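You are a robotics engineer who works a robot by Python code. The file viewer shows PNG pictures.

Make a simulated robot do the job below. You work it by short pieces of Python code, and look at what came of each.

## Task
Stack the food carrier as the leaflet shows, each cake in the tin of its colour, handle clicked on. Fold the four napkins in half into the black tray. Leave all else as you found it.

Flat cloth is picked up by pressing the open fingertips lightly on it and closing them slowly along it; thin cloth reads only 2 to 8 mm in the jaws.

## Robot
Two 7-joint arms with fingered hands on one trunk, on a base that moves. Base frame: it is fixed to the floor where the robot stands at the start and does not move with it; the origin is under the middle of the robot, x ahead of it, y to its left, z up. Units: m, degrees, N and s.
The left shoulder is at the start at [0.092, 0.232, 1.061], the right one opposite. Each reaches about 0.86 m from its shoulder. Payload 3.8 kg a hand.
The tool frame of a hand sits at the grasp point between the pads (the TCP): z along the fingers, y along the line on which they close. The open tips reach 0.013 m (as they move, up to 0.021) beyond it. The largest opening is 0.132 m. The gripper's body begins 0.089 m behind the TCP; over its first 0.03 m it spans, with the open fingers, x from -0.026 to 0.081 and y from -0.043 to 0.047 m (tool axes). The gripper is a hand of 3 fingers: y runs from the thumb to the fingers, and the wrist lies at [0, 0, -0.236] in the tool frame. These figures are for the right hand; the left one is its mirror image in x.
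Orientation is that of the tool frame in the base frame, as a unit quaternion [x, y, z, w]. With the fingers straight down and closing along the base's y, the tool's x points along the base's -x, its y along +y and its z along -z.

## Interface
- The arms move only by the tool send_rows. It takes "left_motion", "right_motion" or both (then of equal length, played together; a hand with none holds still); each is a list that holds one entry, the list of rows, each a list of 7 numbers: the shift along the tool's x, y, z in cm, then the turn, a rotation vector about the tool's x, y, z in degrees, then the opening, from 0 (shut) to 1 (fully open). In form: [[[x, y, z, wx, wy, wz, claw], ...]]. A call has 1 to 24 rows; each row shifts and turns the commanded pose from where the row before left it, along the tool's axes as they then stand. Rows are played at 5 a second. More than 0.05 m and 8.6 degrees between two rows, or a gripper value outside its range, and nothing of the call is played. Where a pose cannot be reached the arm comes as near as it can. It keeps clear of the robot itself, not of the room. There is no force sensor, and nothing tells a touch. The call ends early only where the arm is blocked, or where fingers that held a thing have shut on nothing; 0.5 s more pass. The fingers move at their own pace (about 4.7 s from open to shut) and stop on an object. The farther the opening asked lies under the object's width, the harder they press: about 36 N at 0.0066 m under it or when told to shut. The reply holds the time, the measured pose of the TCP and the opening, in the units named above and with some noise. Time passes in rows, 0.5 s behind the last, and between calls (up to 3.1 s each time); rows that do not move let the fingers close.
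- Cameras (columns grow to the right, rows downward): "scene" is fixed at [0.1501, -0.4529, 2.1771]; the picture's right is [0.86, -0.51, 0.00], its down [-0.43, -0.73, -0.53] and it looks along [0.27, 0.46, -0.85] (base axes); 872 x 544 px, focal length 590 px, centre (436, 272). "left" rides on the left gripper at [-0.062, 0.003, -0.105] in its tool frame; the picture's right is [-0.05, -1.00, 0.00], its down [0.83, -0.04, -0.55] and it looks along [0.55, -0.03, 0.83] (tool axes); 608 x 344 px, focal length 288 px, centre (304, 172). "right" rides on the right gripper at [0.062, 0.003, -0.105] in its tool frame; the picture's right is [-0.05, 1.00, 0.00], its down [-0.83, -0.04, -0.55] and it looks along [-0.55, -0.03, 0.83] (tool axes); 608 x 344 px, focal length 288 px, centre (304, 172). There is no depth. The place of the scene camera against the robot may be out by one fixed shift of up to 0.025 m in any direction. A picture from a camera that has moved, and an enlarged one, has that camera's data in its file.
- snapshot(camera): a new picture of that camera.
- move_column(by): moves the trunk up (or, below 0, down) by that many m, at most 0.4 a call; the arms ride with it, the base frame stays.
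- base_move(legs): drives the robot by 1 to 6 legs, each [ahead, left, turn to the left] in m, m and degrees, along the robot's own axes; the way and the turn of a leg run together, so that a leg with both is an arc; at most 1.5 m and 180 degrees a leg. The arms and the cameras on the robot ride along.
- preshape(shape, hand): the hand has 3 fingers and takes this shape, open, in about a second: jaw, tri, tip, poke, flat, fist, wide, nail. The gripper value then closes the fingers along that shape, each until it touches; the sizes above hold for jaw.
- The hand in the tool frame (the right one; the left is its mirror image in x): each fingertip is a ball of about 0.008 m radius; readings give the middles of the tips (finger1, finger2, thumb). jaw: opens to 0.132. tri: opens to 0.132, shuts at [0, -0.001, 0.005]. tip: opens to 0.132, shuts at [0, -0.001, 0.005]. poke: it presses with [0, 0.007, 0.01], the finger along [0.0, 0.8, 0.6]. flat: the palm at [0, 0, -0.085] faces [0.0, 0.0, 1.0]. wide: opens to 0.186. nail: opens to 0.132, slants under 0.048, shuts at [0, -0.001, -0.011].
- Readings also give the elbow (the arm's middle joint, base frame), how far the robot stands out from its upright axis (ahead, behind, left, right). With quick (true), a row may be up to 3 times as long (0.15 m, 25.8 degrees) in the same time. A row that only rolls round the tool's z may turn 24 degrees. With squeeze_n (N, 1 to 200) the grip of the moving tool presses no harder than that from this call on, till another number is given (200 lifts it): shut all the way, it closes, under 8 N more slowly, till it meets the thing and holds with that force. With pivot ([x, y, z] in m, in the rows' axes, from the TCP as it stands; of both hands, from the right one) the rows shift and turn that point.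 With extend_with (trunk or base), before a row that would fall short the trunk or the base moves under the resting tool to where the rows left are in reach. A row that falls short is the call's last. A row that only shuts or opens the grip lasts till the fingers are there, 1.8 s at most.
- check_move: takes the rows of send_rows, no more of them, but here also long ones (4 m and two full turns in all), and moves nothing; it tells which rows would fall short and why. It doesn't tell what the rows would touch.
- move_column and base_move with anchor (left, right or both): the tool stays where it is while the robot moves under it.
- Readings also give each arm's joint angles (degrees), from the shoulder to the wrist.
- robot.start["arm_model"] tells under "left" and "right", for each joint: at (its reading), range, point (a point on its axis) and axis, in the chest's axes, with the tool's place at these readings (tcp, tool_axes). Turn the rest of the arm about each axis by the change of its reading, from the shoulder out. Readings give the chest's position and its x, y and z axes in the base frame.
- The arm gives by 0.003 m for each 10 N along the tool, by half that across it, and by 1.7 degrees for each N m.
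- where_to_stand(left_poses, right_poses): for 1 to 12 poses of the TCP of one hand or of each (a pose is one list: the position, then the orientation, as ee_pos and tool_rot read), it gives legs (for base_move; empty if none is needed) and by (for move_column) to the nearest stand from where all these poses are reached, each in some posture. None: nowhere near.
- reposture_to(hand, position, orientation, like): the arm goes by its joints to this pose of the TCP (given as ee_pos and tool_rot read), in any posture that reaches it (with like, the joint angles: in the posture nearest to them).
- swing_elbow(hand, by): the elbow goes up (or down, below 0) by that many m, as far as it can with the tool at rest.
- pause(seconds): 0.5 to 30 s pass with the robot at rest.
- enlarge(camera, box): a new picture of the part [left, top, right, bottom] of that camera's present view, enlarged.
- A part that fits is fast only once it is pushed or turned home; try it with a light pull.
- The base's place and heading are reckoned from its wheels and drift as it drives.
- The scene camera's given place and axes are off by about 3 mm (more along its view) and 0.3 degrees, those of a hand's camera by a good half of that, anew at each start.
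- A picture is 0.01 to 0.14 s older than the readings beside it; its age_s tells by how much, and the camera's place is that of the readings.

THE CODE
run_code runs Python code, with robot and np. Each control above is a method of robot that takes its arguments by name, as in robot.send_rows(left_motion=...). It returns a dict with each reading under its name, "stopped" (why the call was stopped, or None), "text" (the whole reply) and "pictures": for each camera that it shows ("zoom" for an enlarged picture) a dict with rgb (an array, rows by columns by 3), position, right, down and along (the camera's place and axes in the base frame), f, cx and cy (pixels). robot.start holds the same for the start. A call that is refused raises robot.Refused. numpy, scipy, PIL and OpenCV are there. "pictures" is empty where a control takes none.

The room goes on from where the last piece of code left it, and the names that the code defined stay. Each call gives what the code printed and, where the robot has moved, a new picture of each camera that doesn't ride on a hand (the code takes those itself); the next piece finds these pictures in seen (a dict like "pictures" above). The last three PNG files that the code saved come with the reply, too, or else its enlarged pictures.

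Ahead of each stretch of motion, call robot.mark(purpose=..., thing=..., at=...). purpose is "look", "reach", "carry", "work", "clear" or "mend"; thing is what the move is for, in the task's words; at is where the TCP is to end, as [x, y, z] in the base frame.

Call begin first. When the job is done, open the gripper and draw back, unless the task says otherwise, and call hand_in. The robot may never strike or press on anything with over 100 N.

Request:
begin()

```text
The code runs in /workdir/runs/start0.
clock: 0.0
left_ee_pos: [0.4569, 0.2207, 1.0484]
left_tool_rot: [-0.002, 1.0, -0.004, 0.001]
left_width: 0.1318
left_shape: jaw
left_fingertips: [[-0.0123, 0.0736, 0.0049], [0.0118, 0.074, 0.0046], [0.0002, -0.0754, 0.0043]]
left_joint angles: [150.9, 80.5, -90.9, 104.2, -58.6, 100.3, -33.4]
left_elbow: [0.275, 0.45, 1.214]
right_ee_pos: [0.3967, -0.1845, 1.0103]
right_tool_rot: [0.0, 1.0, 0.004, 0.002]
right_width: 0.1318
right_shape: jaw
right_fingertips: [[0.0125, 0.0731, 0.0048], [-0.0116, 0.0746, 0.0047], [-0.0004, -0.0746, 0.0039]]
right_joint angles: [140.6, 81.4, -77.0, 120.5, 121.5, -97.5, -17.5]
right_elbow: [0.2841, -0.4582, 1.1899]
trunk travel left (down, up): [-0.344, 0.137]
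robot x, y, heading: [-0.0001, 0.0029, -0.0]
stands out: [0.54, 0.28, 0.52, 0.52]
chest position: [0.0479, 0.0001, 1.0434]
chest axes: [[0.8701, 0.0, -0.4928], [0.0, 1.0, 0.0], [0.4928, 0.0, 0.8701]]
at 0 s; pictures: scene
```

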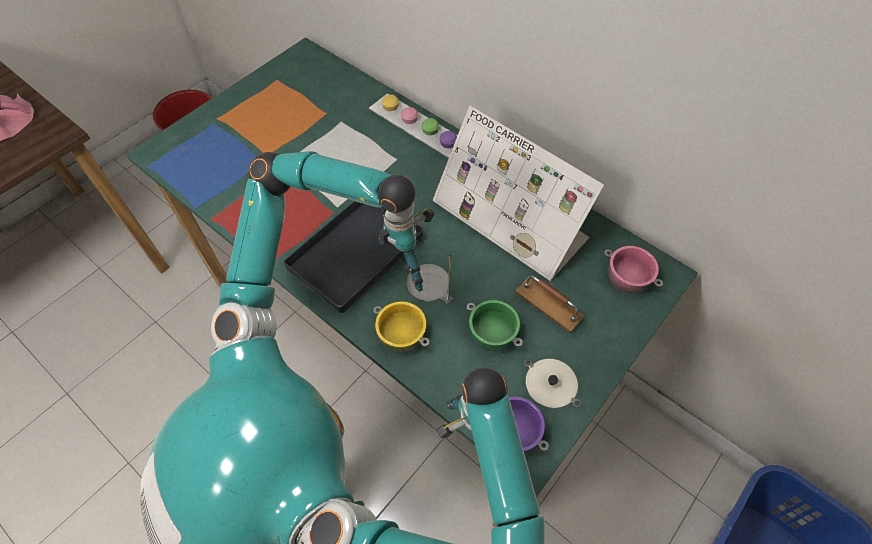

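```python
from PIL import Image
import json
def save(p,name,scale=1):
    im=Image.fromarray(p['rgb'])
    if scale!=1: im=im.resize((int(im.width*scale),int(im.height*scale)),Image.LANCZOS)
    im.save(name)
print(robot.start.keys())
print(robot.start['arm_model'])
r=robot.enlarge(camera='scene',box=[425,95,615,285])
print(r['text']); 
z=r['pictures']['zoom']; print(z['rgb'].shape,{k:v for k,v in z.items() if k!='rgb'})
save(z,'leaf.png')
print({k:v for k,v in robot.start['pictures']['scene'].items() if k!='rgb'})
```

```text
dict_keys(['stopped', 'text', 'clock', 'left_ee_pos', 'left_tool_rot', 'left_width', 'left_shape', 'left_fingertips', 'left_joint angles', 'left_elbow', 'right_ee_pos', 'right_tool_rot', 'right_width', 'right_shape', 'right_fingertips', 'right_joint angles', 'right_elbow', 'trunk travel left (down, up)', 'robot x, y, heading', 'stands out', 'chest position', 'chest axes', 'pictures', 'arm_model'])
{'left': {'at': [150.92, 80.47, -90.92, 104.2, -58.61, 100.31, -33.39], 'range': [[-66.0, 170.0], [-23.0, 147.0], [-147.0, 147.0], [2.0, 144.0], [-164.0, 164.0], [-115.0, 115.0], [-172.0, 172.0]], 'point': [[0.02, 0.1739, 0.0], [0.0299, 0.2316, 0.0365], [0.051, 0.3029, 0.0984], [0.1136, 0.4498, 0.2605], [0.1594, 0.3883, 0.3242], [0.2365, 0.2226, 0.4113], [0.2637, 0.2222, 0.3635]], 'axis': [[0.0, -0.9553, -0.2955], [-0.874, -0.1436, 0.4643], [-0.2185, -0.7372, -0.6393], [0.8669, 0.1542, -0.4741], [-0.3809, 0.8185, -0.4301], [0.7261, 0.5527, 0.409], [-0.4951, 0.0075, 0.8688]], 'slides': [False, False, False, False, False, False, False], 'tcp': [0.3535, 0.2208, 0.2059], 'tool_axes': [[-0.8689, -0.0028, -0.4951], [0.0013, 1.0, -0.0079], [0.4951, -0.0075, -0.8688]]}, 'right': {'at': [140.57, 81.37, -76.99, 120.52, 121.53, -97.53, -17.53], 'range': [[-66.0, 170.0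], [-23.0, 147.0], [-147.0, 147.0], [2.0, 144.0], [-164.0, 164.0], [-115.0, 115.0], [-172.0, 172.0]], 'point': [[0.02, -0.1739, 0.0], [0.033, -0.2322, 0.0345], [0.0597, -0.3058, 0.0914], [0.1335, -0.4583, 0.2434], [0.1643, -0.378, 0.2939], [0.2027, -0.1869, 0.3483], [0.2299, -0.1864, 0.3005]], 'axis': [[0.0, -0.9553, 0.2955], [0.7724, -0.1877, -0.6067], [0.2766, -0.7605, 0.5874], [-0.8813, 0.0429, 0.4706], [0.1895, 0.9444, 0.2688], [0.8298, -0.3004, 0.4703], [0.4955, 0.0091, -0.8685]], 'slides': [False, False, False, False, False, False, False], 'tcp': [0.3198, -0.1847, 0.143], 'tool_axes': [[-0.8686, -0.0008, -0.4956], [-0.0052, 1.0, 0.0075], [0.4955, 0.0091, -0.8685]]}}
2.86 times; it has an f, cx and cy of its own
(544, 872, 3) {'position': array([ 0.1501, -0.4529,  2.1771]), 'right': array([ 0.8621, -0.5068,  0.    ]), 'down': array([-0.429 , -0.7298, -0.5323]), 'along': array([ 0.2698,  0.4589, -0.8465]), 'f': 1689.9, 'cx': 195.5, 'cy': 506.8, 'age_s': 0.029}
{'position': array([ 0.1501, -0.4529,  2.1771]), 'right': array([ 0.8621, -0.5068,  0.    ]), 'down': array([-0.429 , -0.7298, -0.5323]), 'along': array([ 0.2698,  0.4589, -0.8465]), 'f': 590.2, 'cx': 436.0, 'cy': 272.0, 'age_s': 0.029}
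at 0 s; pictures: leaf.png
```

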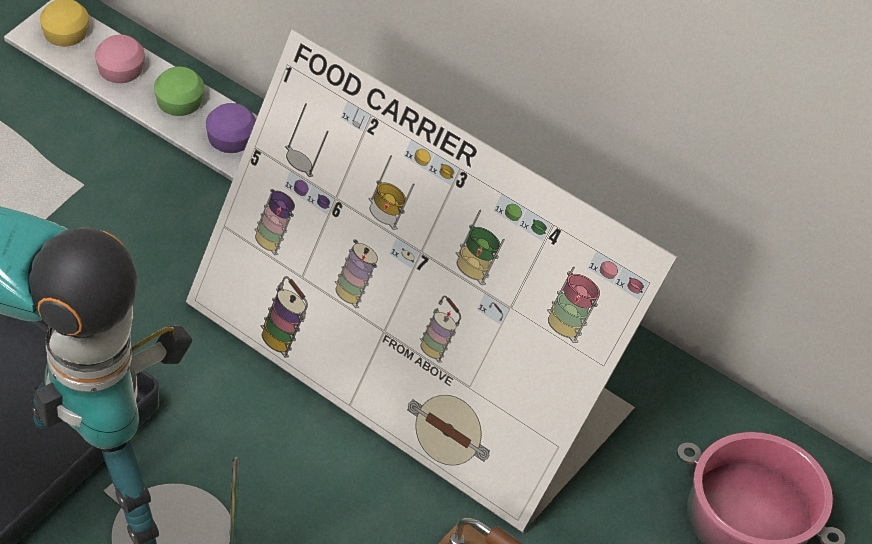

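```python
def zoom(box,name,cam='scene'):
    r=robot.enlarge(camera=cam,box=box)
    z=r['pictures']['zoom']; save(z,name); return z
z1=zoom([440,110,540,185],'a.png')
z2=zoom([490,150,600,235],'b.png')
z3=zoom([440,170,550,265],'c.png')
```

```text
at 0 s; pictures: a.png, b.png, c.png
```

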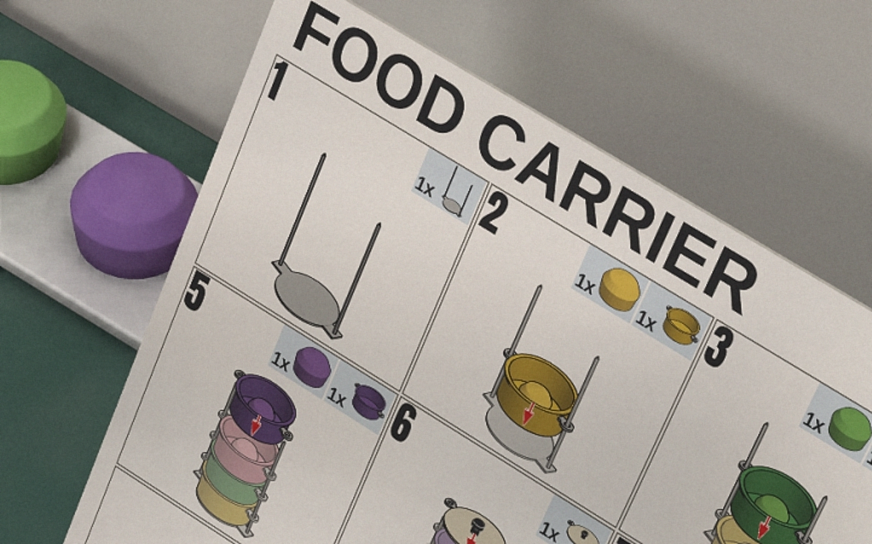

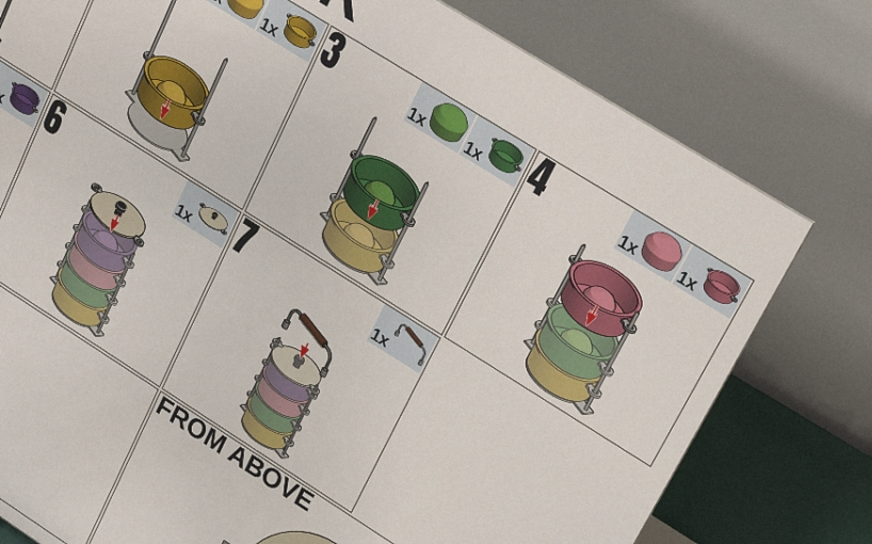

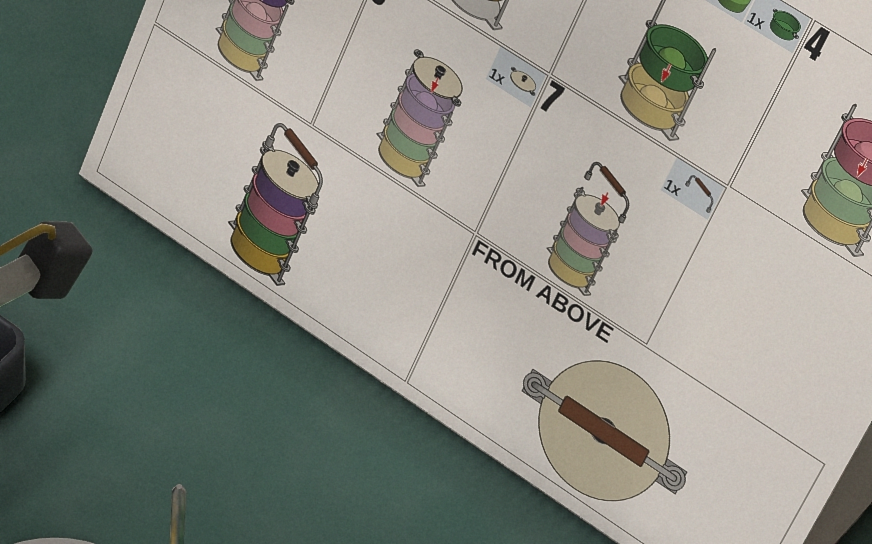

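```python
z4=zoom([365,245,535,355],'a.png')
z5=zoom([495,260,605,340],'b.png')
z6=zoom([485,345,605,460],'c.png')
```

```text
at 0 s; pictures: a.png, b.png, c.png
```

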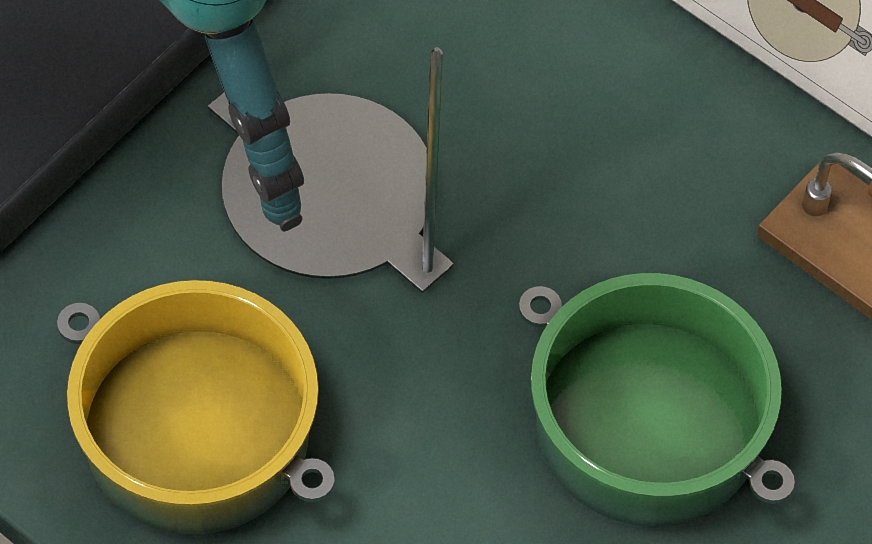

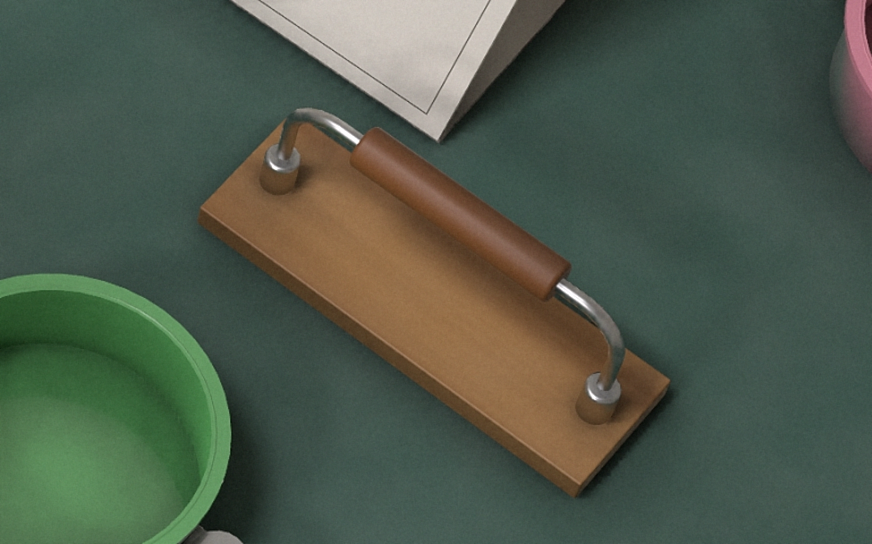

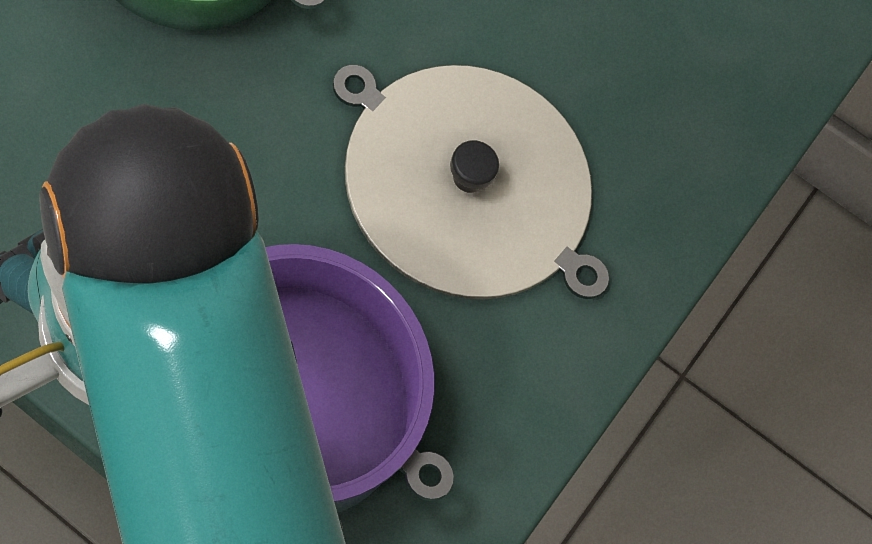

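```python
pl=robot.snapshot(camera='left')['pictures']['left']; save(pl,'a.png',1.5)
pr=robot.snapshot(camera='right')['pictures']['right']; save(pr,'b.png',1.5)
z7=zoom([120,60,440,320],'c.png')
for p in (pl,pr): print({k:v for k,v in p.items() if k!='rgb'})
```

```text
{'position': array([0.5176, 0.2247, 1.1536]), 'right': array([ 0.0538, -0.9986,  0.0074]), 'down': array([-0.8313, -0.0407,  0.5543]), 'along': array([-0.5532, -0.036 , -0.8323]), 'f': 288.4, 'cx': 304.0, 'cy': 172.0, 'age_s': 0.021}
{'position': array([ 0.3352, -0.183 ,  1.1149]), 'right': array([0.0523, 0.9986, 0.0096]), 'down': array([ 0.8294, -0.0488,  0.5565]), 'along': array([ 0.5561, -0.0212, -0.8308]), 'f': 288.4, 'cx': 304.0, 'cy': 172.0, 'age_s': 0.025}
at 0 s; pictures: a.png, b.png, c.png
```

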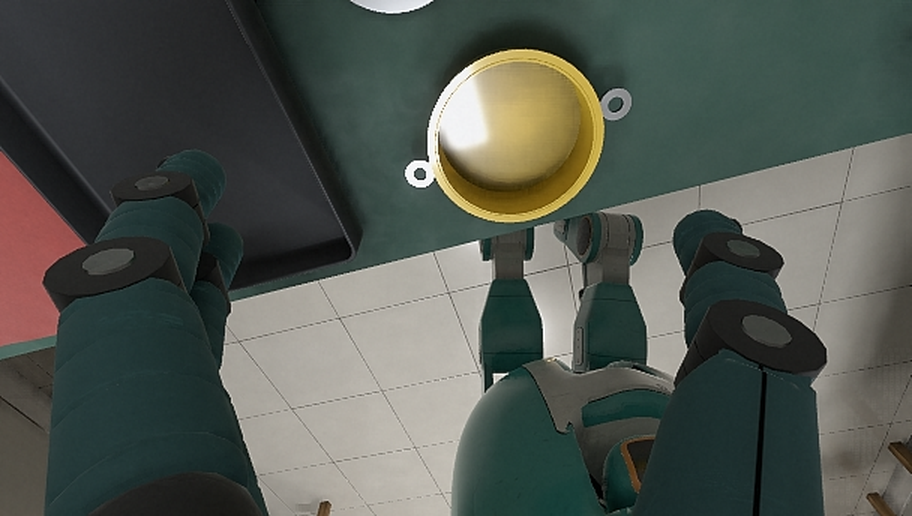

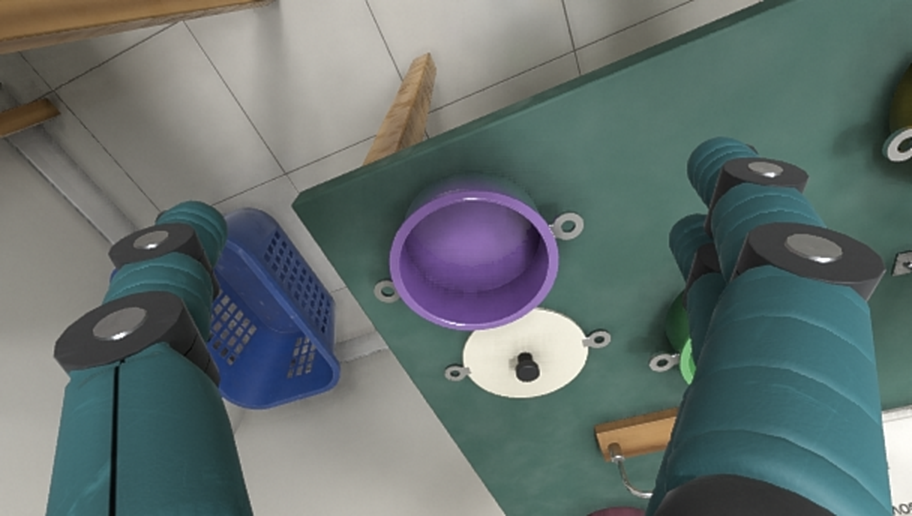

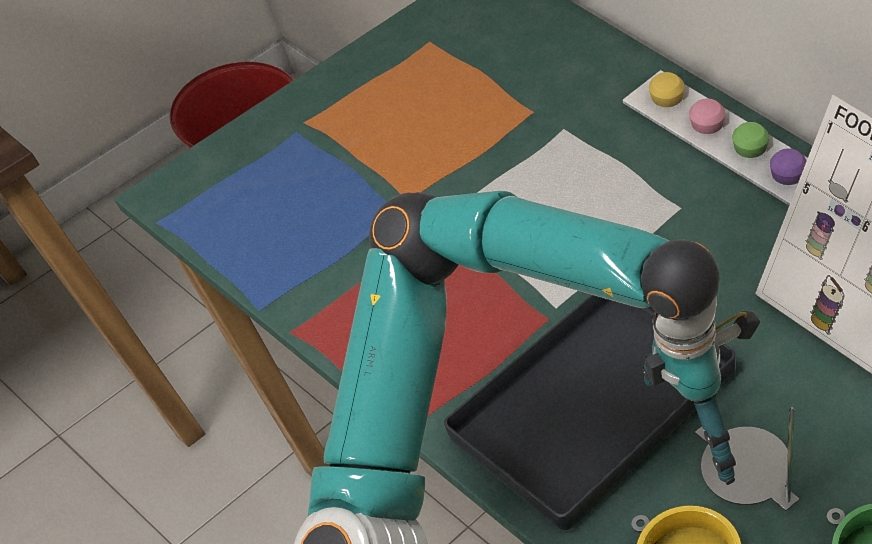

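```python
def ray(p,u,v):
    d=p['along']+p['right']*(u-p['cx'])/p['f']+p['down']*(v-p['cy'])/p['f']
    return np.array(p['position']),d/np.linalg.norm(d)
def onz(p,u,v,z):
    o,d=ray(p,u,v); return o+d*(z-o[2])/d[2]
def proj(p,X):
    X=np.array(X)-p['position']; zz=X@p['along']
    return np.stack([p['cx']+p['f']*(X@p['right'])/zz,p['cy']+p['f']*(X@p['down'])/zz],-1)
def tri(*obs):
    A=np.zeros((3,3));b=np.zeros(3)
    rs=[ray(*o) for o in obs]
    for o,d in rs:
        M=np.eye(3)-np.outer(d,d);A+=M;b+=M@o
    X=np.linalg.solve(A,b)
    return X,[round(float(np.linalg.norm(np.cross(X-o,d))),4) for o,d in rs]
np.set_printoptions(precision=4,suppress=True)
print('yellow ear L',tri((z4,78,321),(pl,419/1.5,173/1.5)))
print('yellow ear R',tri((z4,312,479),(pl,616/1.5,103/1.5)))
print('purple ear R',tri((z6,430,475),(pr,386/1.5,292/1.5)))
print('lid ear L',tri((z6,354,84),(pr,598/1.5,339/1.5)))
print('lid ear R',tri((z6,586,275),(pr,456/1.5,373/1.5)))
print('lid knob',tri((z6,475,162),(pr,527/1.5,373/1.5)))
print('green ear R',tri((z4,772,480),(pr,662/1.5,362/1.5)))
sc=robot.start['pictures']['scene']
print('corner',tri((sc,538,493),(pr,294/1.5,205/1.5)))
zr=zoom([230,90,430,280],'a.png','right')
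zl=zoom([240,10,440,170],'b.png','left')
z8=zoom([590,225,690,305],'c.png')
```

```text
yellow ear L (array([0.388 , 0.2444, 0.8462]), [0.0012, 0.0012])
yellow ear R (array([0.4471, 0.107 , 0.8444]), [0.0003, 0.0003])
purple ear R (array([ 0.5533, -0.2494,  0.8343]), [0.0, 0.0])
lid ear L (array([ 0.6502, -0.0552,  0.802 ]), [0.0008, 0.0008])
lid ear R (array([ 0.6935, -0.2001,  0.7991]), [0.0015, 0.0015])
lid knob (array([ 0.6716, -0.1282,  0.8228]), [0.0008, 0.0008])
green ear R (array([ 0.6483, -0.0069,  0.8373]), [0.0013, 0.0013])
corner (array([ 0.4922, -0.323 ,  0.7899]), [0.0004, 0.0004])
at 0 s; pictures: a.png, b.png, c.png
```

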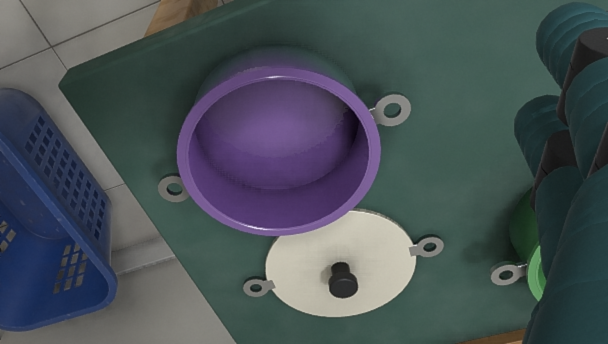

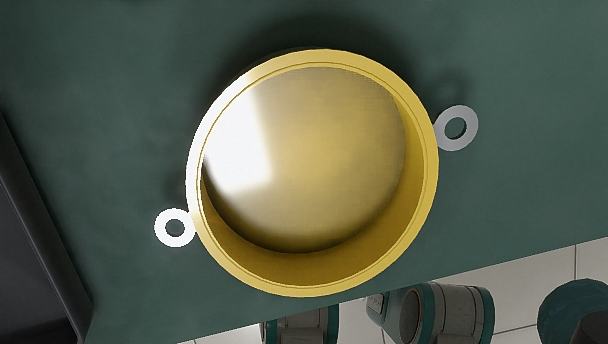

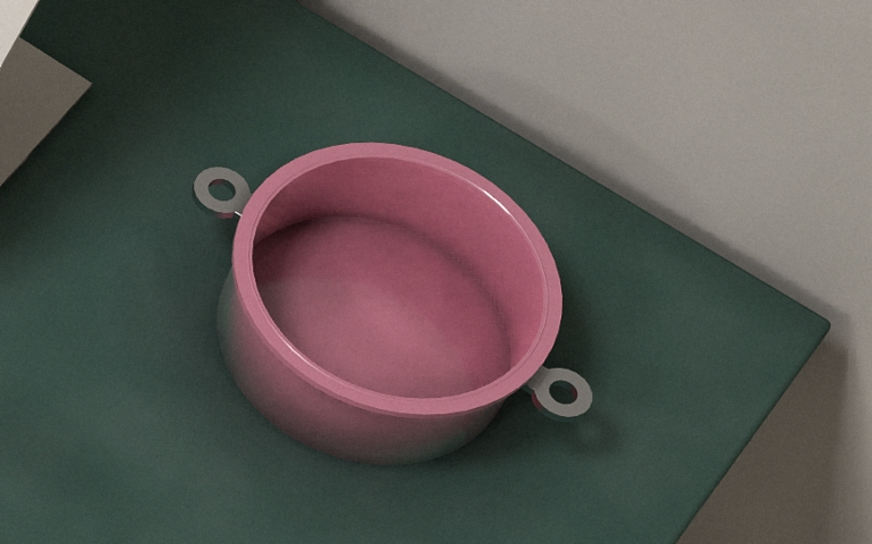

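```python
T=0.79
def show(n,p,u,v,z): 
    X=onz(p,u,v,z); print(n,X); return X
for n,(u,v) in dict(c1=(128,155),c2=(306,38),c3=(697,273),c4=(538,493)).items(): show(n,sc,u,v,T)
rb=show('rodR base',z4,427,269,T+0.003)
for h in (0.2,0.22,0.24,0.26,0.28): print(h,proj(z4,rb+[0,0,h]))
show('plate c',z4,328,185,T+0.003)
for n,pts in dict(orange=[(430,42),(533,114),(305,122)],blue=[(298,132),(157,223),(258,309)],white=[(564,129),(681,208),(556,308)],red=[(291,332),(430,413),(548,319)]).items():
    for q in pts: show(n,z7,*q,T)
for q in [(446,424),(562,522),(738,358)]: show('tray',z7,*q,T+0.025)
for n,q in dict(y=(667,84),p=(707,111),g=(751,135),u=(789,162)).items(): show('cake'+n,z7,*q,T+0.035)
show('pinkL',z8,221,190,T+.045);show('pinkR',z8,563,392,T+.045)
show('greenL',z4,540,305,T+.045);show('greenR',z4,772,480,T+.045)
show('handleL',z5,281,183,T+.012);show('handleR',z5,597,412,T+.012)
za=zoom([360,165,460,300],'a.png')
zb=zoom([425,355,535,465],'b.png')
zc=zoom([365,80,465,165],'c.png')
```

```text
c1 [-0.0278  1.1721  0.79  ]
c2 [0.6958 1.4241 0.79  ]
c3 [ 1.2146 -0.0706  0.79  ]
c4 [ 0.4925 -0.3229  0.79  ]
rodR base [0.5753 0.2057 0.793 ]
0.2 [434.2709  66.0363]
0.22 [435.0854  43.0627]
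0.24 [435.9199  19.5277]
0.26 [436.7749  -4.5896]
0.28 [437.6514 -29.3111]
plate c [0.5556 0.2793 0.793 ]
orange [0.5152 1.2622 0.79  ]
orange [0.5915 1.0196 0.79  ]
orange [0.272  1.1865 0.79  ]
blue [0.255  1.1707 0.79  ]
blue [0.0095 1.0935 0.79  ]
blue [0.0876 0.8585 0.79  ]
white [0.6195 0.9641 0.79  ]
white [0.6991 0.723  0.79  ]
white [0.4543 0.645  0.79  ]
red [0.1145 0.795  0.79  ]
red [0.2307 0.5681 0.79  ]
red [0.436  0.6328 0.79  ]
tray [0.2407 0.5228 0.815 ]
tray [0.309  0.3127 0.815 ]
tray [0.6254 0.4211 0.815 ]
cakey [0.7917 0.9364 0.825 ]
cakep [0.8167 0.8512 0.825 ]
cakeg [0.8495 0.7712 0.825 ]
cakeu [0.8702 0.6927 0.825 ]
pinkL [1.0166 0.0884 0.835 ]
pinkR [ 1.0708 -0.0539  0.835 ]
greenL [0.6023 0.1372 0.835 ]
greenR [ 0.6496 -0.0075  0.835 ]
handleL [0.7772 0.1262 0.802 ]
handleR [ 0.8228 -0.0195  0.802 ]
at 0 s; pictures: a.png, b.png, c.png
```

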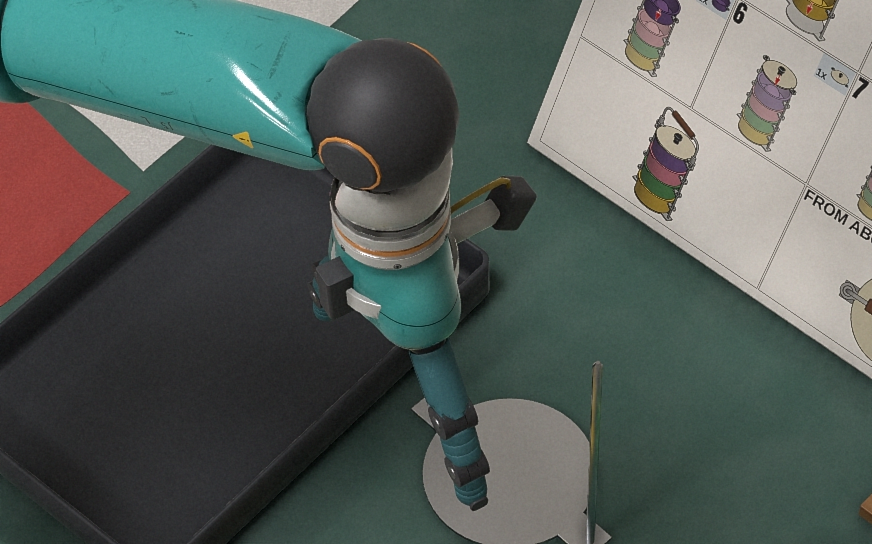

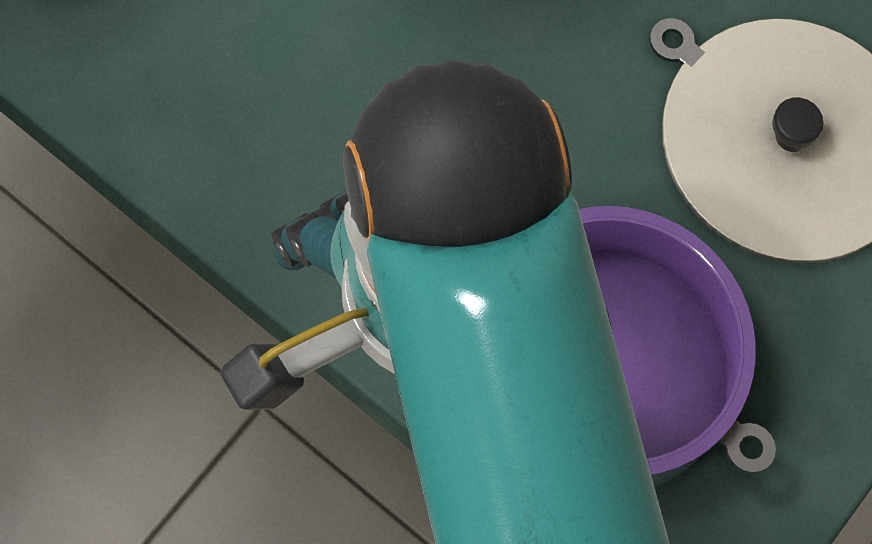

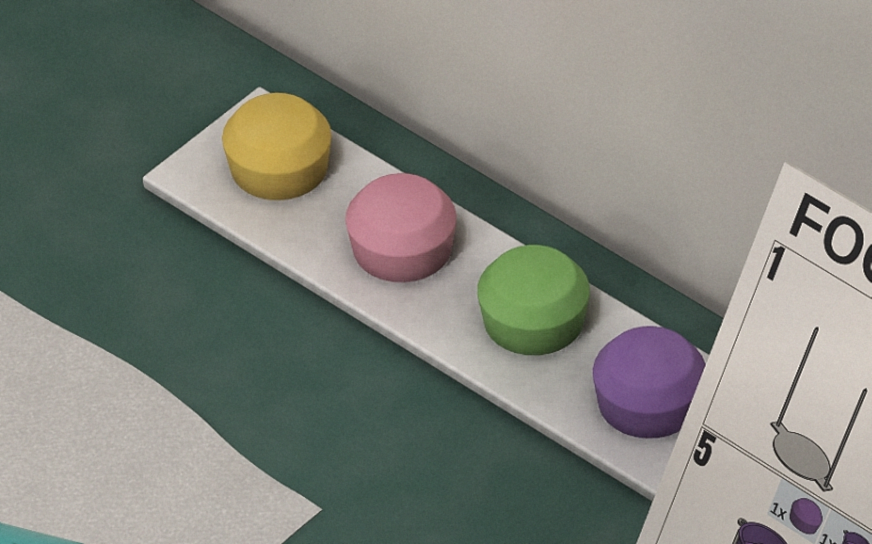

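```python
from scipy.spatial.transform import Rotation as Rot
S=robot.start
def tool(S,h): return np.array(S[h+'_ee_pos']),Rot.from_quat(S[h+'_tool_rot'])
for h,z in (('left',za),('right',zb)):
    p,R=tool(S,h)
    for n,q in dict(cam=[-.062 if h=='left' else .062,.003,-.105],wrist=[0,0,-.236],f1=S[h+'_fingertips'][0],f2=S[h+'_fingertips'][1],th=S[h+'_fingertips'][2],palm=[0,0,-0.089],j6=[0,0,-0.291]).items():
        print(h,n,proj(z,p+R.apply(q)))
    print('elbow',proj(sc,S[h+'_elbow']))
```

```text
left cam [492.925  230.3524]
left wrist [378.7167 122.1831]
left f1 [363.0024 297.0076]
left f2 [326.1418 313.5468]
left th [471.0958 493.6798]
left palm [396.1014 299.9324]
left j6 [371.2066  45.3967]
elbow [272.5246 178.6276]
right cam [277.3364 375.3904]
right wrist [447.7079 174.1395]
right f1 [287.6699 249.0404]
right f2 [335.2331 217.584 ]
right th [510.322 546.43 ]
right palm [421.4261 312.116 ]
right j6 [459.3599 112.9678]
elbow [516.2475 592.3374]
at 0 s; pictures: none, as the robot has not moved
```

```python
zd=zoom([270,130,520,344],'a.png','left')
ze=zoom([100,280,560,544],'b.png')
o,d=ray(za,330,283); X=o+d*(0.2207-o[1])/d[1]; p,R=tool(S,'left'); print('small box in tool',R.inv().apply(X-p))
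o,d=ray(za,513,203); X=o+d*(0.2237-o[1])/d[1]; print('cam box in tool',R.inv().apply(X-p))
C4=np.array([0.4925,-0.3229]); e=np.array([-0.0278,1.1721])-C4; V=e/np.linalg.norm(e); U=np.array([V[1],-V[0]]); TH=np.degrees(np.arctan2(U[1],U[0])); print(U,V,TH)
def uv(X): X=np.array(X)[...,:2]-C4; return np.stack([X@U,X@V],-1)
def W(u,v,z): q=C4+u*U+v*V; return np.array([q[0],q[1],z])
R0=Rot.from_quat([0,1,0,0])
def down(yaw,tilt=0,tdir=None):
    # yaw about base z; tilt: fingers lean toward heading tdir
    R=Rot.from_euler('z',yaw,degrees=True)*R0
    if tilt:
        a=np.radians(tdir); ax=np.array([np.sin(a),-np.cos(a),0])
        R=Rot.from_rotvec(ax*np.radians(tilt))*R
    return R
print(down(0,30,0).as_matrix())
def pose(p,R): return [float(x) for x in p]+[float(x) for x in R.as_quat()]
for t in (0,20,35,50):
    r=robot.where_to_stand(left_poses=[pose([0.79,0.936,0.82],down(TH,t,TH))]); print(t,r['text'])
    r=robot.where_to_stand(right_poses=[pose([1.044,0.017,0.83],down(TH,t,TH))]); print(t,r['text'])
print(r)
```

```text
small box in tool [ 0.0366 -0.0009 -0.1314]
cam box in tool [-0.0741  0.0017 -0.1223]
[0.9444 0.3287] [-0.3287  0.9444] 19.189263993124154
[[-0.866  0.     0.5  ]
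 [ 0.     1.     0.   ]
 [-0.5    0.    -0.866]]
0 legs: None
by: None
0 legs: [[0.3, 0.0, 0.0], [0.0, 0.0, 60.0]]
by: 0.1
20 legs: [[0.15, 0.45, 0.0], [0.0, 0.0, -15.0]]
by: 0.1
20 legs: [[0.225, 0.0, 0.0], [0.0, 0.0, 60.0]]
by: 0.0
35 legs: [[0.075, 0.45, 0.0], [0.0, 0.0, -15.0]]
by: 0.0
35 legs: [[0.225, 0.0, 0.0], [0.0, 0.0, 30.0]]
by: 0.0
50 legs: [[0.075, 0.45, 0.0]]
by: 0.0
50 legs: [[0.225, 0.0, 0.0], [0.0, 0.0, 30.0]]
by: 0.0
{'stopped': None, 'text': 'legs: [[0.225, 0.0, 0.0], [0.0, 0.0, 30.0]]\nby: 0.0', 'legs': [[0.225, 0.0, 0.0], [0.0, 0.0, 30.0]], 'by': 0.0, 'pictures': {}}
at 0 s; pictures: scene, a.png, b.png
```

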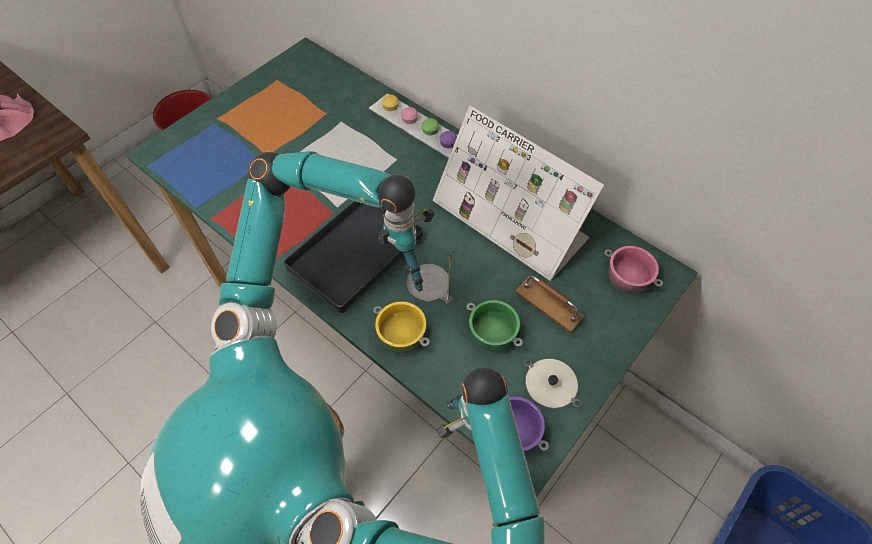

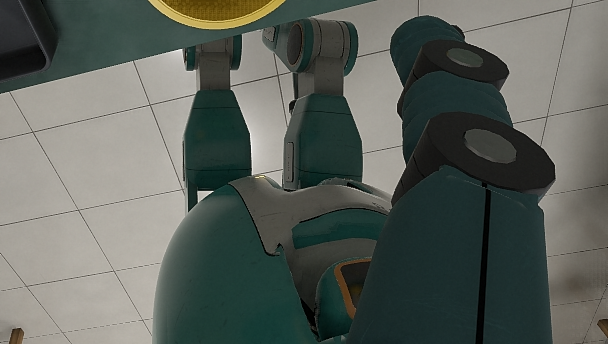

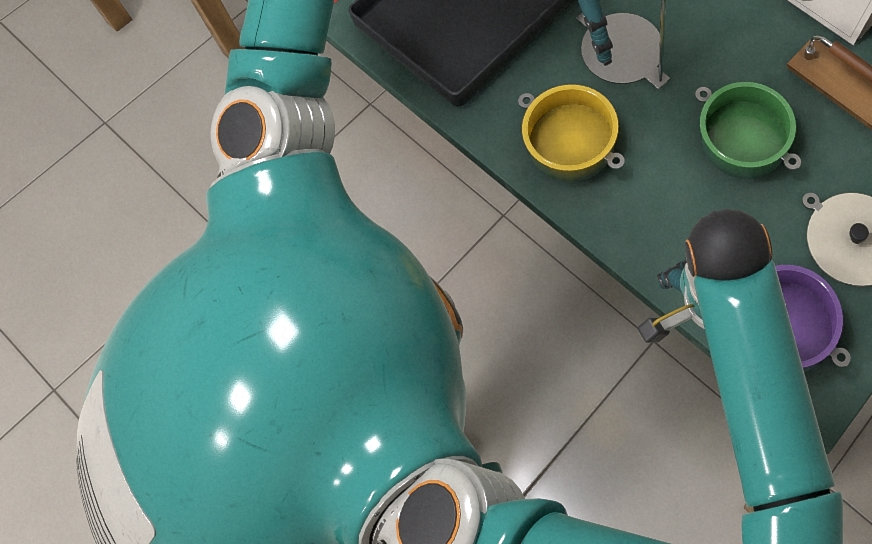

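```python
p,R=tool(S,'left')
for n,q in dict(root=(427,347),k1=(453,421),k2=(467,468),tip=(472,495),end=(478,504)).items():
    o,d=ray(za,*q); X=o+d*(p[0]-o[0])/d[0]; print(n,R.inv().apply(X-p))
print('panel',tri((ze,450,305),(zd,352,278)))
print('panel',tri((ze,440,285),(zd,340,265)))
AM=S['arm_model']
def fk(h,q):
    m=AM[h]; Rr=np.eye(3); t=np.zeros(3); pts=[]
    for i in range(7):
        a=np.array(m['axis'][i]);a/=np.linalg.norm(a); c=np.array(m['point'][i])
        pts.append(Rr@c+t)
        Ri=Rot.from_rotvec(a*np.radians(q[i]-m['at'][i])).as_matrix()
        t=t+Rr@(c-Ri@c); Rr=Rr@Ri
    return Rr@np.array(m['tcp'])+t, Rr@np.array(m['tool_axes']).T, np.array(pts)
def chest(S): return np.array(S['chest position']),np.array(S['chest axes']).T
c,Cx=chest(S)
for h in ('left','right'):
    t,Rr,pts=fk(h,S[h+'_joint angles']); print(c+Cx@t, Rot.from_matrix(Cx@Rr).as_quat(), c+Cx@pts[1], c+Cx@pts[3])
def rel_row(p0,R0_,p1,R1,claw):
    return [float(x) for x in R0_.inv().apply(np.array(p1)-p0)*100]+[float(x) for x in np.degrees((R0_.inv()*R1).as_rotvec())]+[float(claw)]
for x in (0.66,0.68,0.70,0.72,0.74,0.76,0.8):
    r=robot.check_move(left_motion=[[rel_row(p,R,[x,0.232,0.82],down(0),1)]]); print(x,r['text'])
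print(r)
```

```text
root [-0.     -0.0336 -0.0866]
k1 [ 0.0001 -0.059  -0.0482]
k2 [ 0.0003 -0.0725 -0.0189]
tip [ 0.0003 -0.0767  0.0036]
end [ 0.0003 -0.0834  0.0036]
panel (array([0.167 , 0.0263, 0.9212]), [0.0148, 0.0148])
panel (array([0.1728, 0.0459, 0.9194]), [0.005, 0.005])
[0.4569 0.221  1.0483] [-0.0015  1.     -0.0041  0.0013] [0.0919 0.2317 1.0604] [0.275 0.45  1.214]
[ 0.3969 -0.1846  1.0104] [0.0002 1.     0.0049 0.0021] [ 0.0936 -0.2321  1.0572] [ 0.2838 -0.4583  1.1895]
0.66 every row is in reach
left fingertips at the last pose, as now bent (base frame): [[0.672, 0.306, 0.815], [0.648, 0.306, 0.815], [0.66, 0.157, 0.816]]
0.68 every row is in reach
left fingertips at the last pose, as now bent (base frame): [[0.692, 0.306, 0.815], [0.668, 0.306, 0.815], [0.68, 0.157, 0.816]]
0.7 every row is in reach
left fingertips at the last pose, as now bent (base frame): [[0.712, 0.306, 0.815], [0.688, 0.306, 0.815], [0.7, 0.157, 0.816]]
0.72 every row is in reach
left fingertips at the last pose, as now bent (base frame): [[0.732, 0.306, 0.815], [0.708, 0.306, 0.815], [0.72, 0.157, 0.816]]
0.74 left hand would fall short: row 1 (row 1: the arm is stretched; short by 0.029 m and 0.0 degrees; no clear posture reaches the last pose from here; it does with the base 0.1 m ahead and 0.0 to the left; it does with the tool turned by [21.0, -21.0, 0.0] degrees about the base axes; with extend_with the robot looks for a place from which the rows are in reach)
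left fingertips at the last pose, as now bent (base frame): [[0.752, 0.306, 0.815], [0.728, 0.306, 0.815], [0.74, 0.157, 0.816]]
0.76 left hand would fall short: row 1 (row 1: the arm is stretched; short by 0.054 m and 0.0 degrees; no clear posture reaches the last pose from here; it does with the base 0.1 m ahead and 0.0 to the left; it does with the tool turned by [0.0, -30.0, 0.0] degrees about the base axes; with extend_with the robot looks for a place from which the rows are in reach)
left fingertips at the last pose, as now bent (base frame): [[0.772, 0.306, 0.815], [0.748, 0.306, 0.815], [0.76, 0.157, 0.816]]
0.8 left hand would fall short: row 1 (row 1: the arm is stretched; short by 0.102 m and 0.0 degrees; no clear posture reaches the last pose from here; it does with the base 0.2 m ahead and 0.0 to the left; with extend_with the robot looks for a place from which the rows are in reach)
left fingertips at the last pose, as now bent (base frame): [[0.812, 0.306, 0.815], [0.788, 0.306, 0.815], [0.8, 0.157, 0.816]]
{'stopped': None, 'text': 'left hand would fall short: row 1 (row 1: the arm is stretched; short by 0.102 m and 0.0 degrees; no clear posture reaches the last pose from here; it does with the base 0.2 m ahead and 0.0 to the left; with extend_with the robot looks for a place from which the rows are in reach)\nleft fingertips at the last pose, as now bent (base frame): [[0.812, 0.306, 0.815], [0.788, 0.306, 0.815], [0.8, 0.157, 0.816]]', 'left hand would fall short': 'row 1 (row 1: the arm is stretched; short by 0.102 m and 0.0 degrees; no clear posture reaches the last pose from here; it does with the base 0.2 m ahead and 0.0 to the left; with extend_with the robot looks for a place from which the rows are in reach)', 'left fingertips at the last pose, as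 now bent (base frame)': [[0.812, 0.306, 0.815], [0.788, 0.306, 0.815], [0.8, 0.157, 0.816]], 'pictures': {}}
at 0 s; pictures: scene
```

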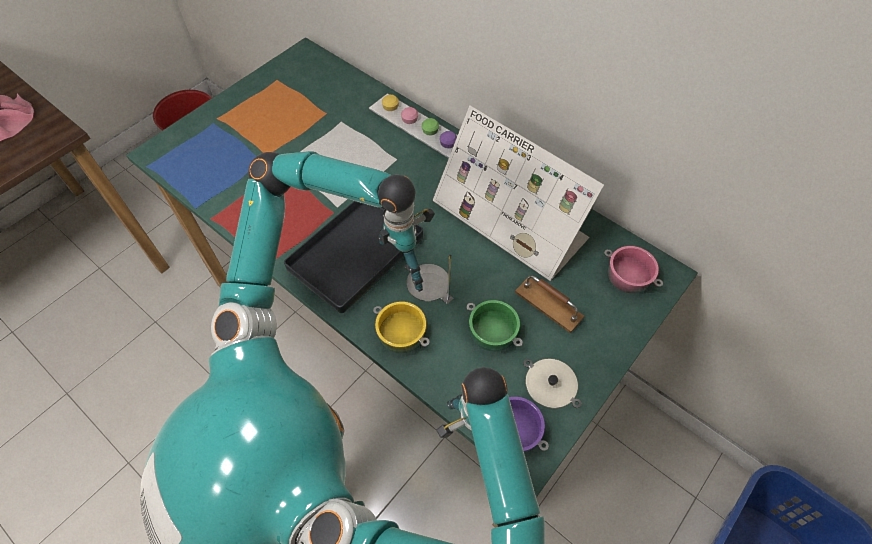

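```python
import cv2
from scipy.optimize import least_squares
def fitcirc(P):
    P=np.array(P)[:,:2]; A=np.c_[2*P,np.ones(len(P))]; s=np.linalg.lstsq(A,(P**2).sum(1),rcond=None)[0]
    r=np.sqrt(s[2]+s[0]**2+s[1]**2); return s[:2],r,np.abs(np.linalg.norm(P-s[:2],axis=1)-r).max()
def circ(p,pts,z): return fitcirc([onz(p,*q,z) for q in pts])
for z in (0.84,0.85):
  print(z)
  print('yellow outer sc',circ(z4,[(67,392),(193,280),(318,388),(192,504),(104,311)],z))
  print('yellow inner sc',circ(z4,[(81,392),(193,292),(305,388),(192,491)],z))
  print('yellow outer L',circ(zl,[(186,180),(322,48),(439,160),(305,297)],z))
  print('yellow inner L',circ(zl,[(202,180),(322,67),(423,160),(305,283)],z))
  print('purple outer R',circ(zr,[(177,152),(278,66),(380,150),(272,236)],z))
  print('purple inner R',circ(zr,[(188,152),(278,77),(369,150),(272,228)],z))
zk=zoom([378,88,442,140],'a.png')
zf=zoom([400,245,470,315],'b.png')
def draw(p,curves,name,scale=1):
    im=np.ascontiguousarray(p['rgb']).copy()
    if scale!=1: im=cv2.resize(im,None,fx=scale,fy=scale,interpolation=cv2.INTER_CUBIC)
    cols=[(255,0,0),(0,255,255),(255,0,255),(0,0,255),(255,255,0),(255,255,255)]
    for i,c in enumerate(curves):
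        c=np.atleast_2d(c); q=(proj(p,c)+0.0)*scale
        if len(c)==1: cv2.drawMarker(im,tuple(int(round(x)) for x in q[0]),cols[i%6],cv2.MARKER_CROSS,9,1)
        else: cv2.polylines(im,[np.round(q*16).astype(np.int32)],False,cols[i%6],1,cv2.LINE_AA,4)
    Image.fromarray(im).save(name)
def ring(c,r,n=60):
    a=np.linspace(0,2*np.pi,n); return np.array(c)+np.c_[r*np.cos(a),r*np.sin(a),0*a]
cy=onz(zk,*proj(zk,onz(zc,277,143,0.822)),0.822)
draw(zk,[ring(cy,0.028),ring(cy-[0,0,0.024],0.025),ring(cy+[0,0,0.008],0.02)],'a.png')
```

```text
0.84
yellow outer sc (array([0.4205, 0.1841]), np.float64(0.06456517791902122), np.float64(0.0009772827376540727))
yellow inner sc (array([0.4209, 0.1834]), np.float64(0.0572696251220246), np.float64(0.00014236181349203125))
yellow outer L (array([0.4119, 0.1726]), np.float64(0.06511989450576607), np.float64(0.00010354981720064882))
yellow inner L (array([0.4124, 0.1725]), np.float64(0.05676455288602877), np.float64(0.00013840848500657615))
purple outer R (array([ 0.5292, -0.1767]), np.float64(0.06554186446581486), np.float64(0.0006164812057934677))
purple inner R (array([ 0.5289, -0.1767]), np.float64(0.05839516422485044), np.float64(0.0004518335615452049))
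0.85
yellow outer sc (array([0.4185, 0.1793]), np.float64(0.06408230320569525), np.float64(0.0009699737649677131))
yellow inner sc (array([0.4188, 0.1787]), np.float64(0.056841312915593606), np.float64(0.00014129710768583104))
yellow outer L (array([0.4153, 0.1742]), np.float64(0.06304336725749697), np.float64(0.0001002478459871392))
yellow inner L (array([0.4158, 0.1742]), np.float64(0.0549544587251232), np.float64(0.00013399494913367976))
purple outer R (array([ 0.5222, -0.1769]), np.float64(0.0631576569552372), np.float64(0.0005940555526170593))
purple inner R (array([ 0.5218, -0.1769]), np.float64(0.056270931259232285), np.float64(0.0004353972733841735))
at 0 s; pictures: b.png, a.png
```

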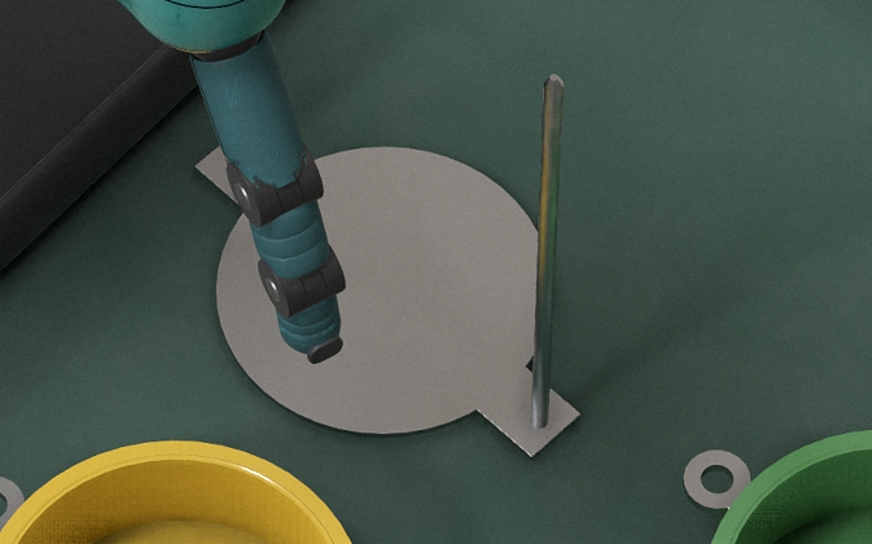

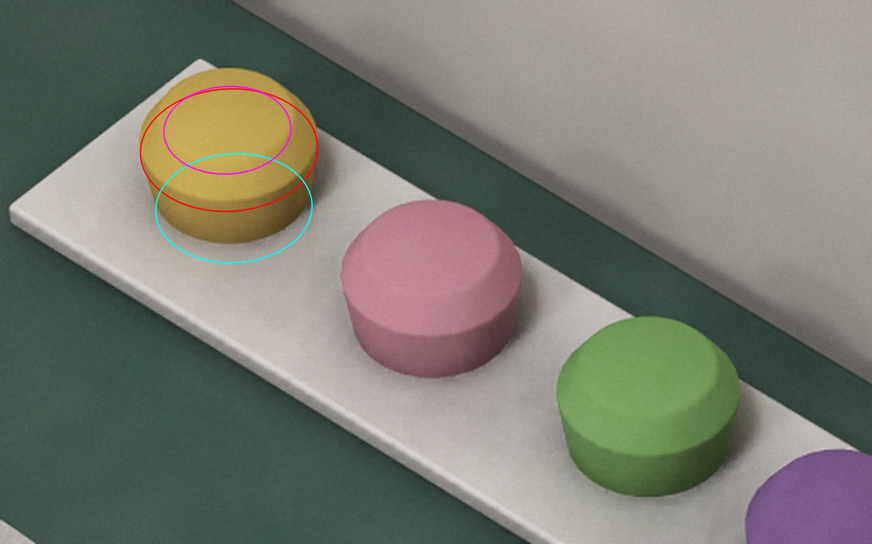

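```python
for z in (1.1,0.55):
  for x in (0.60,0.62,0.64,0.66,0.68,0.70,0.72):
    r=robot.check_move(left_motion=[[rel_row(p,R,[x,0.232,z],down(0),1)]]); print(z,x,r['text'].split('\n')[0][:260])
zp=zoom([600,235,670,300],'c.png')
cv=[]
zr_=0.843
c0,r0,_=circ(z8,[(233,260),(370,142),(562,300),(420,415)],zr_); print(c0,r0)
draw(zp,[ring([*c0,zr_],r0),ring([*c0,zr_-0.05],r0-0.004),ring([*c0,zr_-0.046],r0-0.008)],'a.png')
```

```text
1.1 0.6 every row is in reach
1.1 0.62 every row is in reach
1.1 0.64 every row is in reach
1.1 0.66 left hand would fall short: row 1 (row 1: joint 6 at its end (1 is at the shoulder); short by 0.009 m and 0.0 degrees; the last pose is in reach with the trunk moved by 0.05 m; with extend_with the robot looks for a place from which the rows are in reach)
1.1 0.68 left hand would fall short: row 1 (row 1: joint 6 at its end (1 is at the shoulder); short by 0.027 m and 0.0 degrees; no clear posture reaches the last pose from here; it does with the base 0.1 m ahead and 0.0 to the left; it does with the tool turned by [21.
1.1 0.7 left hand would fall short: row 1 (row 1: the arm is stretched; short by 0.046 m and 0.0 degrees; no clear posture reaches the last pose from here; it does with the base 0.1 m ahead and 0.0 to the left; it does with the tool turned by [0.0, -30.0, 0.0] degrees
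1.1 0.72 left hand would fall short: row 1 (row 1: the arm is stretched; short by 0.065 m and 0.0 degrees; no clear posture reaches the last pose from here; it does with the base 0.2 m ahead and 0.0 to the left; it does with the tool turned by [0.0, -30.0, 0.0] degrees
0.55 0.6 every row is in reach
0.55 0.62 every row is in reach
0.55 0.64 every row is in reach
0.55 0.66 every row is in reach
0.55 0.68 left hand would fall short: row 1 (row 1: the arm is stretched; short by 0.022 m and 0.0 degrees; the last pose is in reach with the trunk moved by -0.15 m; with extend_with the robot looks for a place from which the rows are in reach)
0.55 0.7 left hand would fall short: row 1 (row 1: the arm is stretched; short by 0.047 m and 0.0 degrees; the last pose is in reach with the trunk moved by -0.2 m; with extend_with the robot looks for a place from which the rows are in reach)
0.55 0.72 left hand would fall short: row 1 (row 1: the arm is stretched; short by 0.071 m and 0.0 degrees; the last pose is in reach with the trunk moved by -0.25 m; with extend_with the robot looks for a place from which the rows are in reach)
[1.0452 0.0179] 0.06412093562352764
at 0 s; pictures: scene, c.png, a.png
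```

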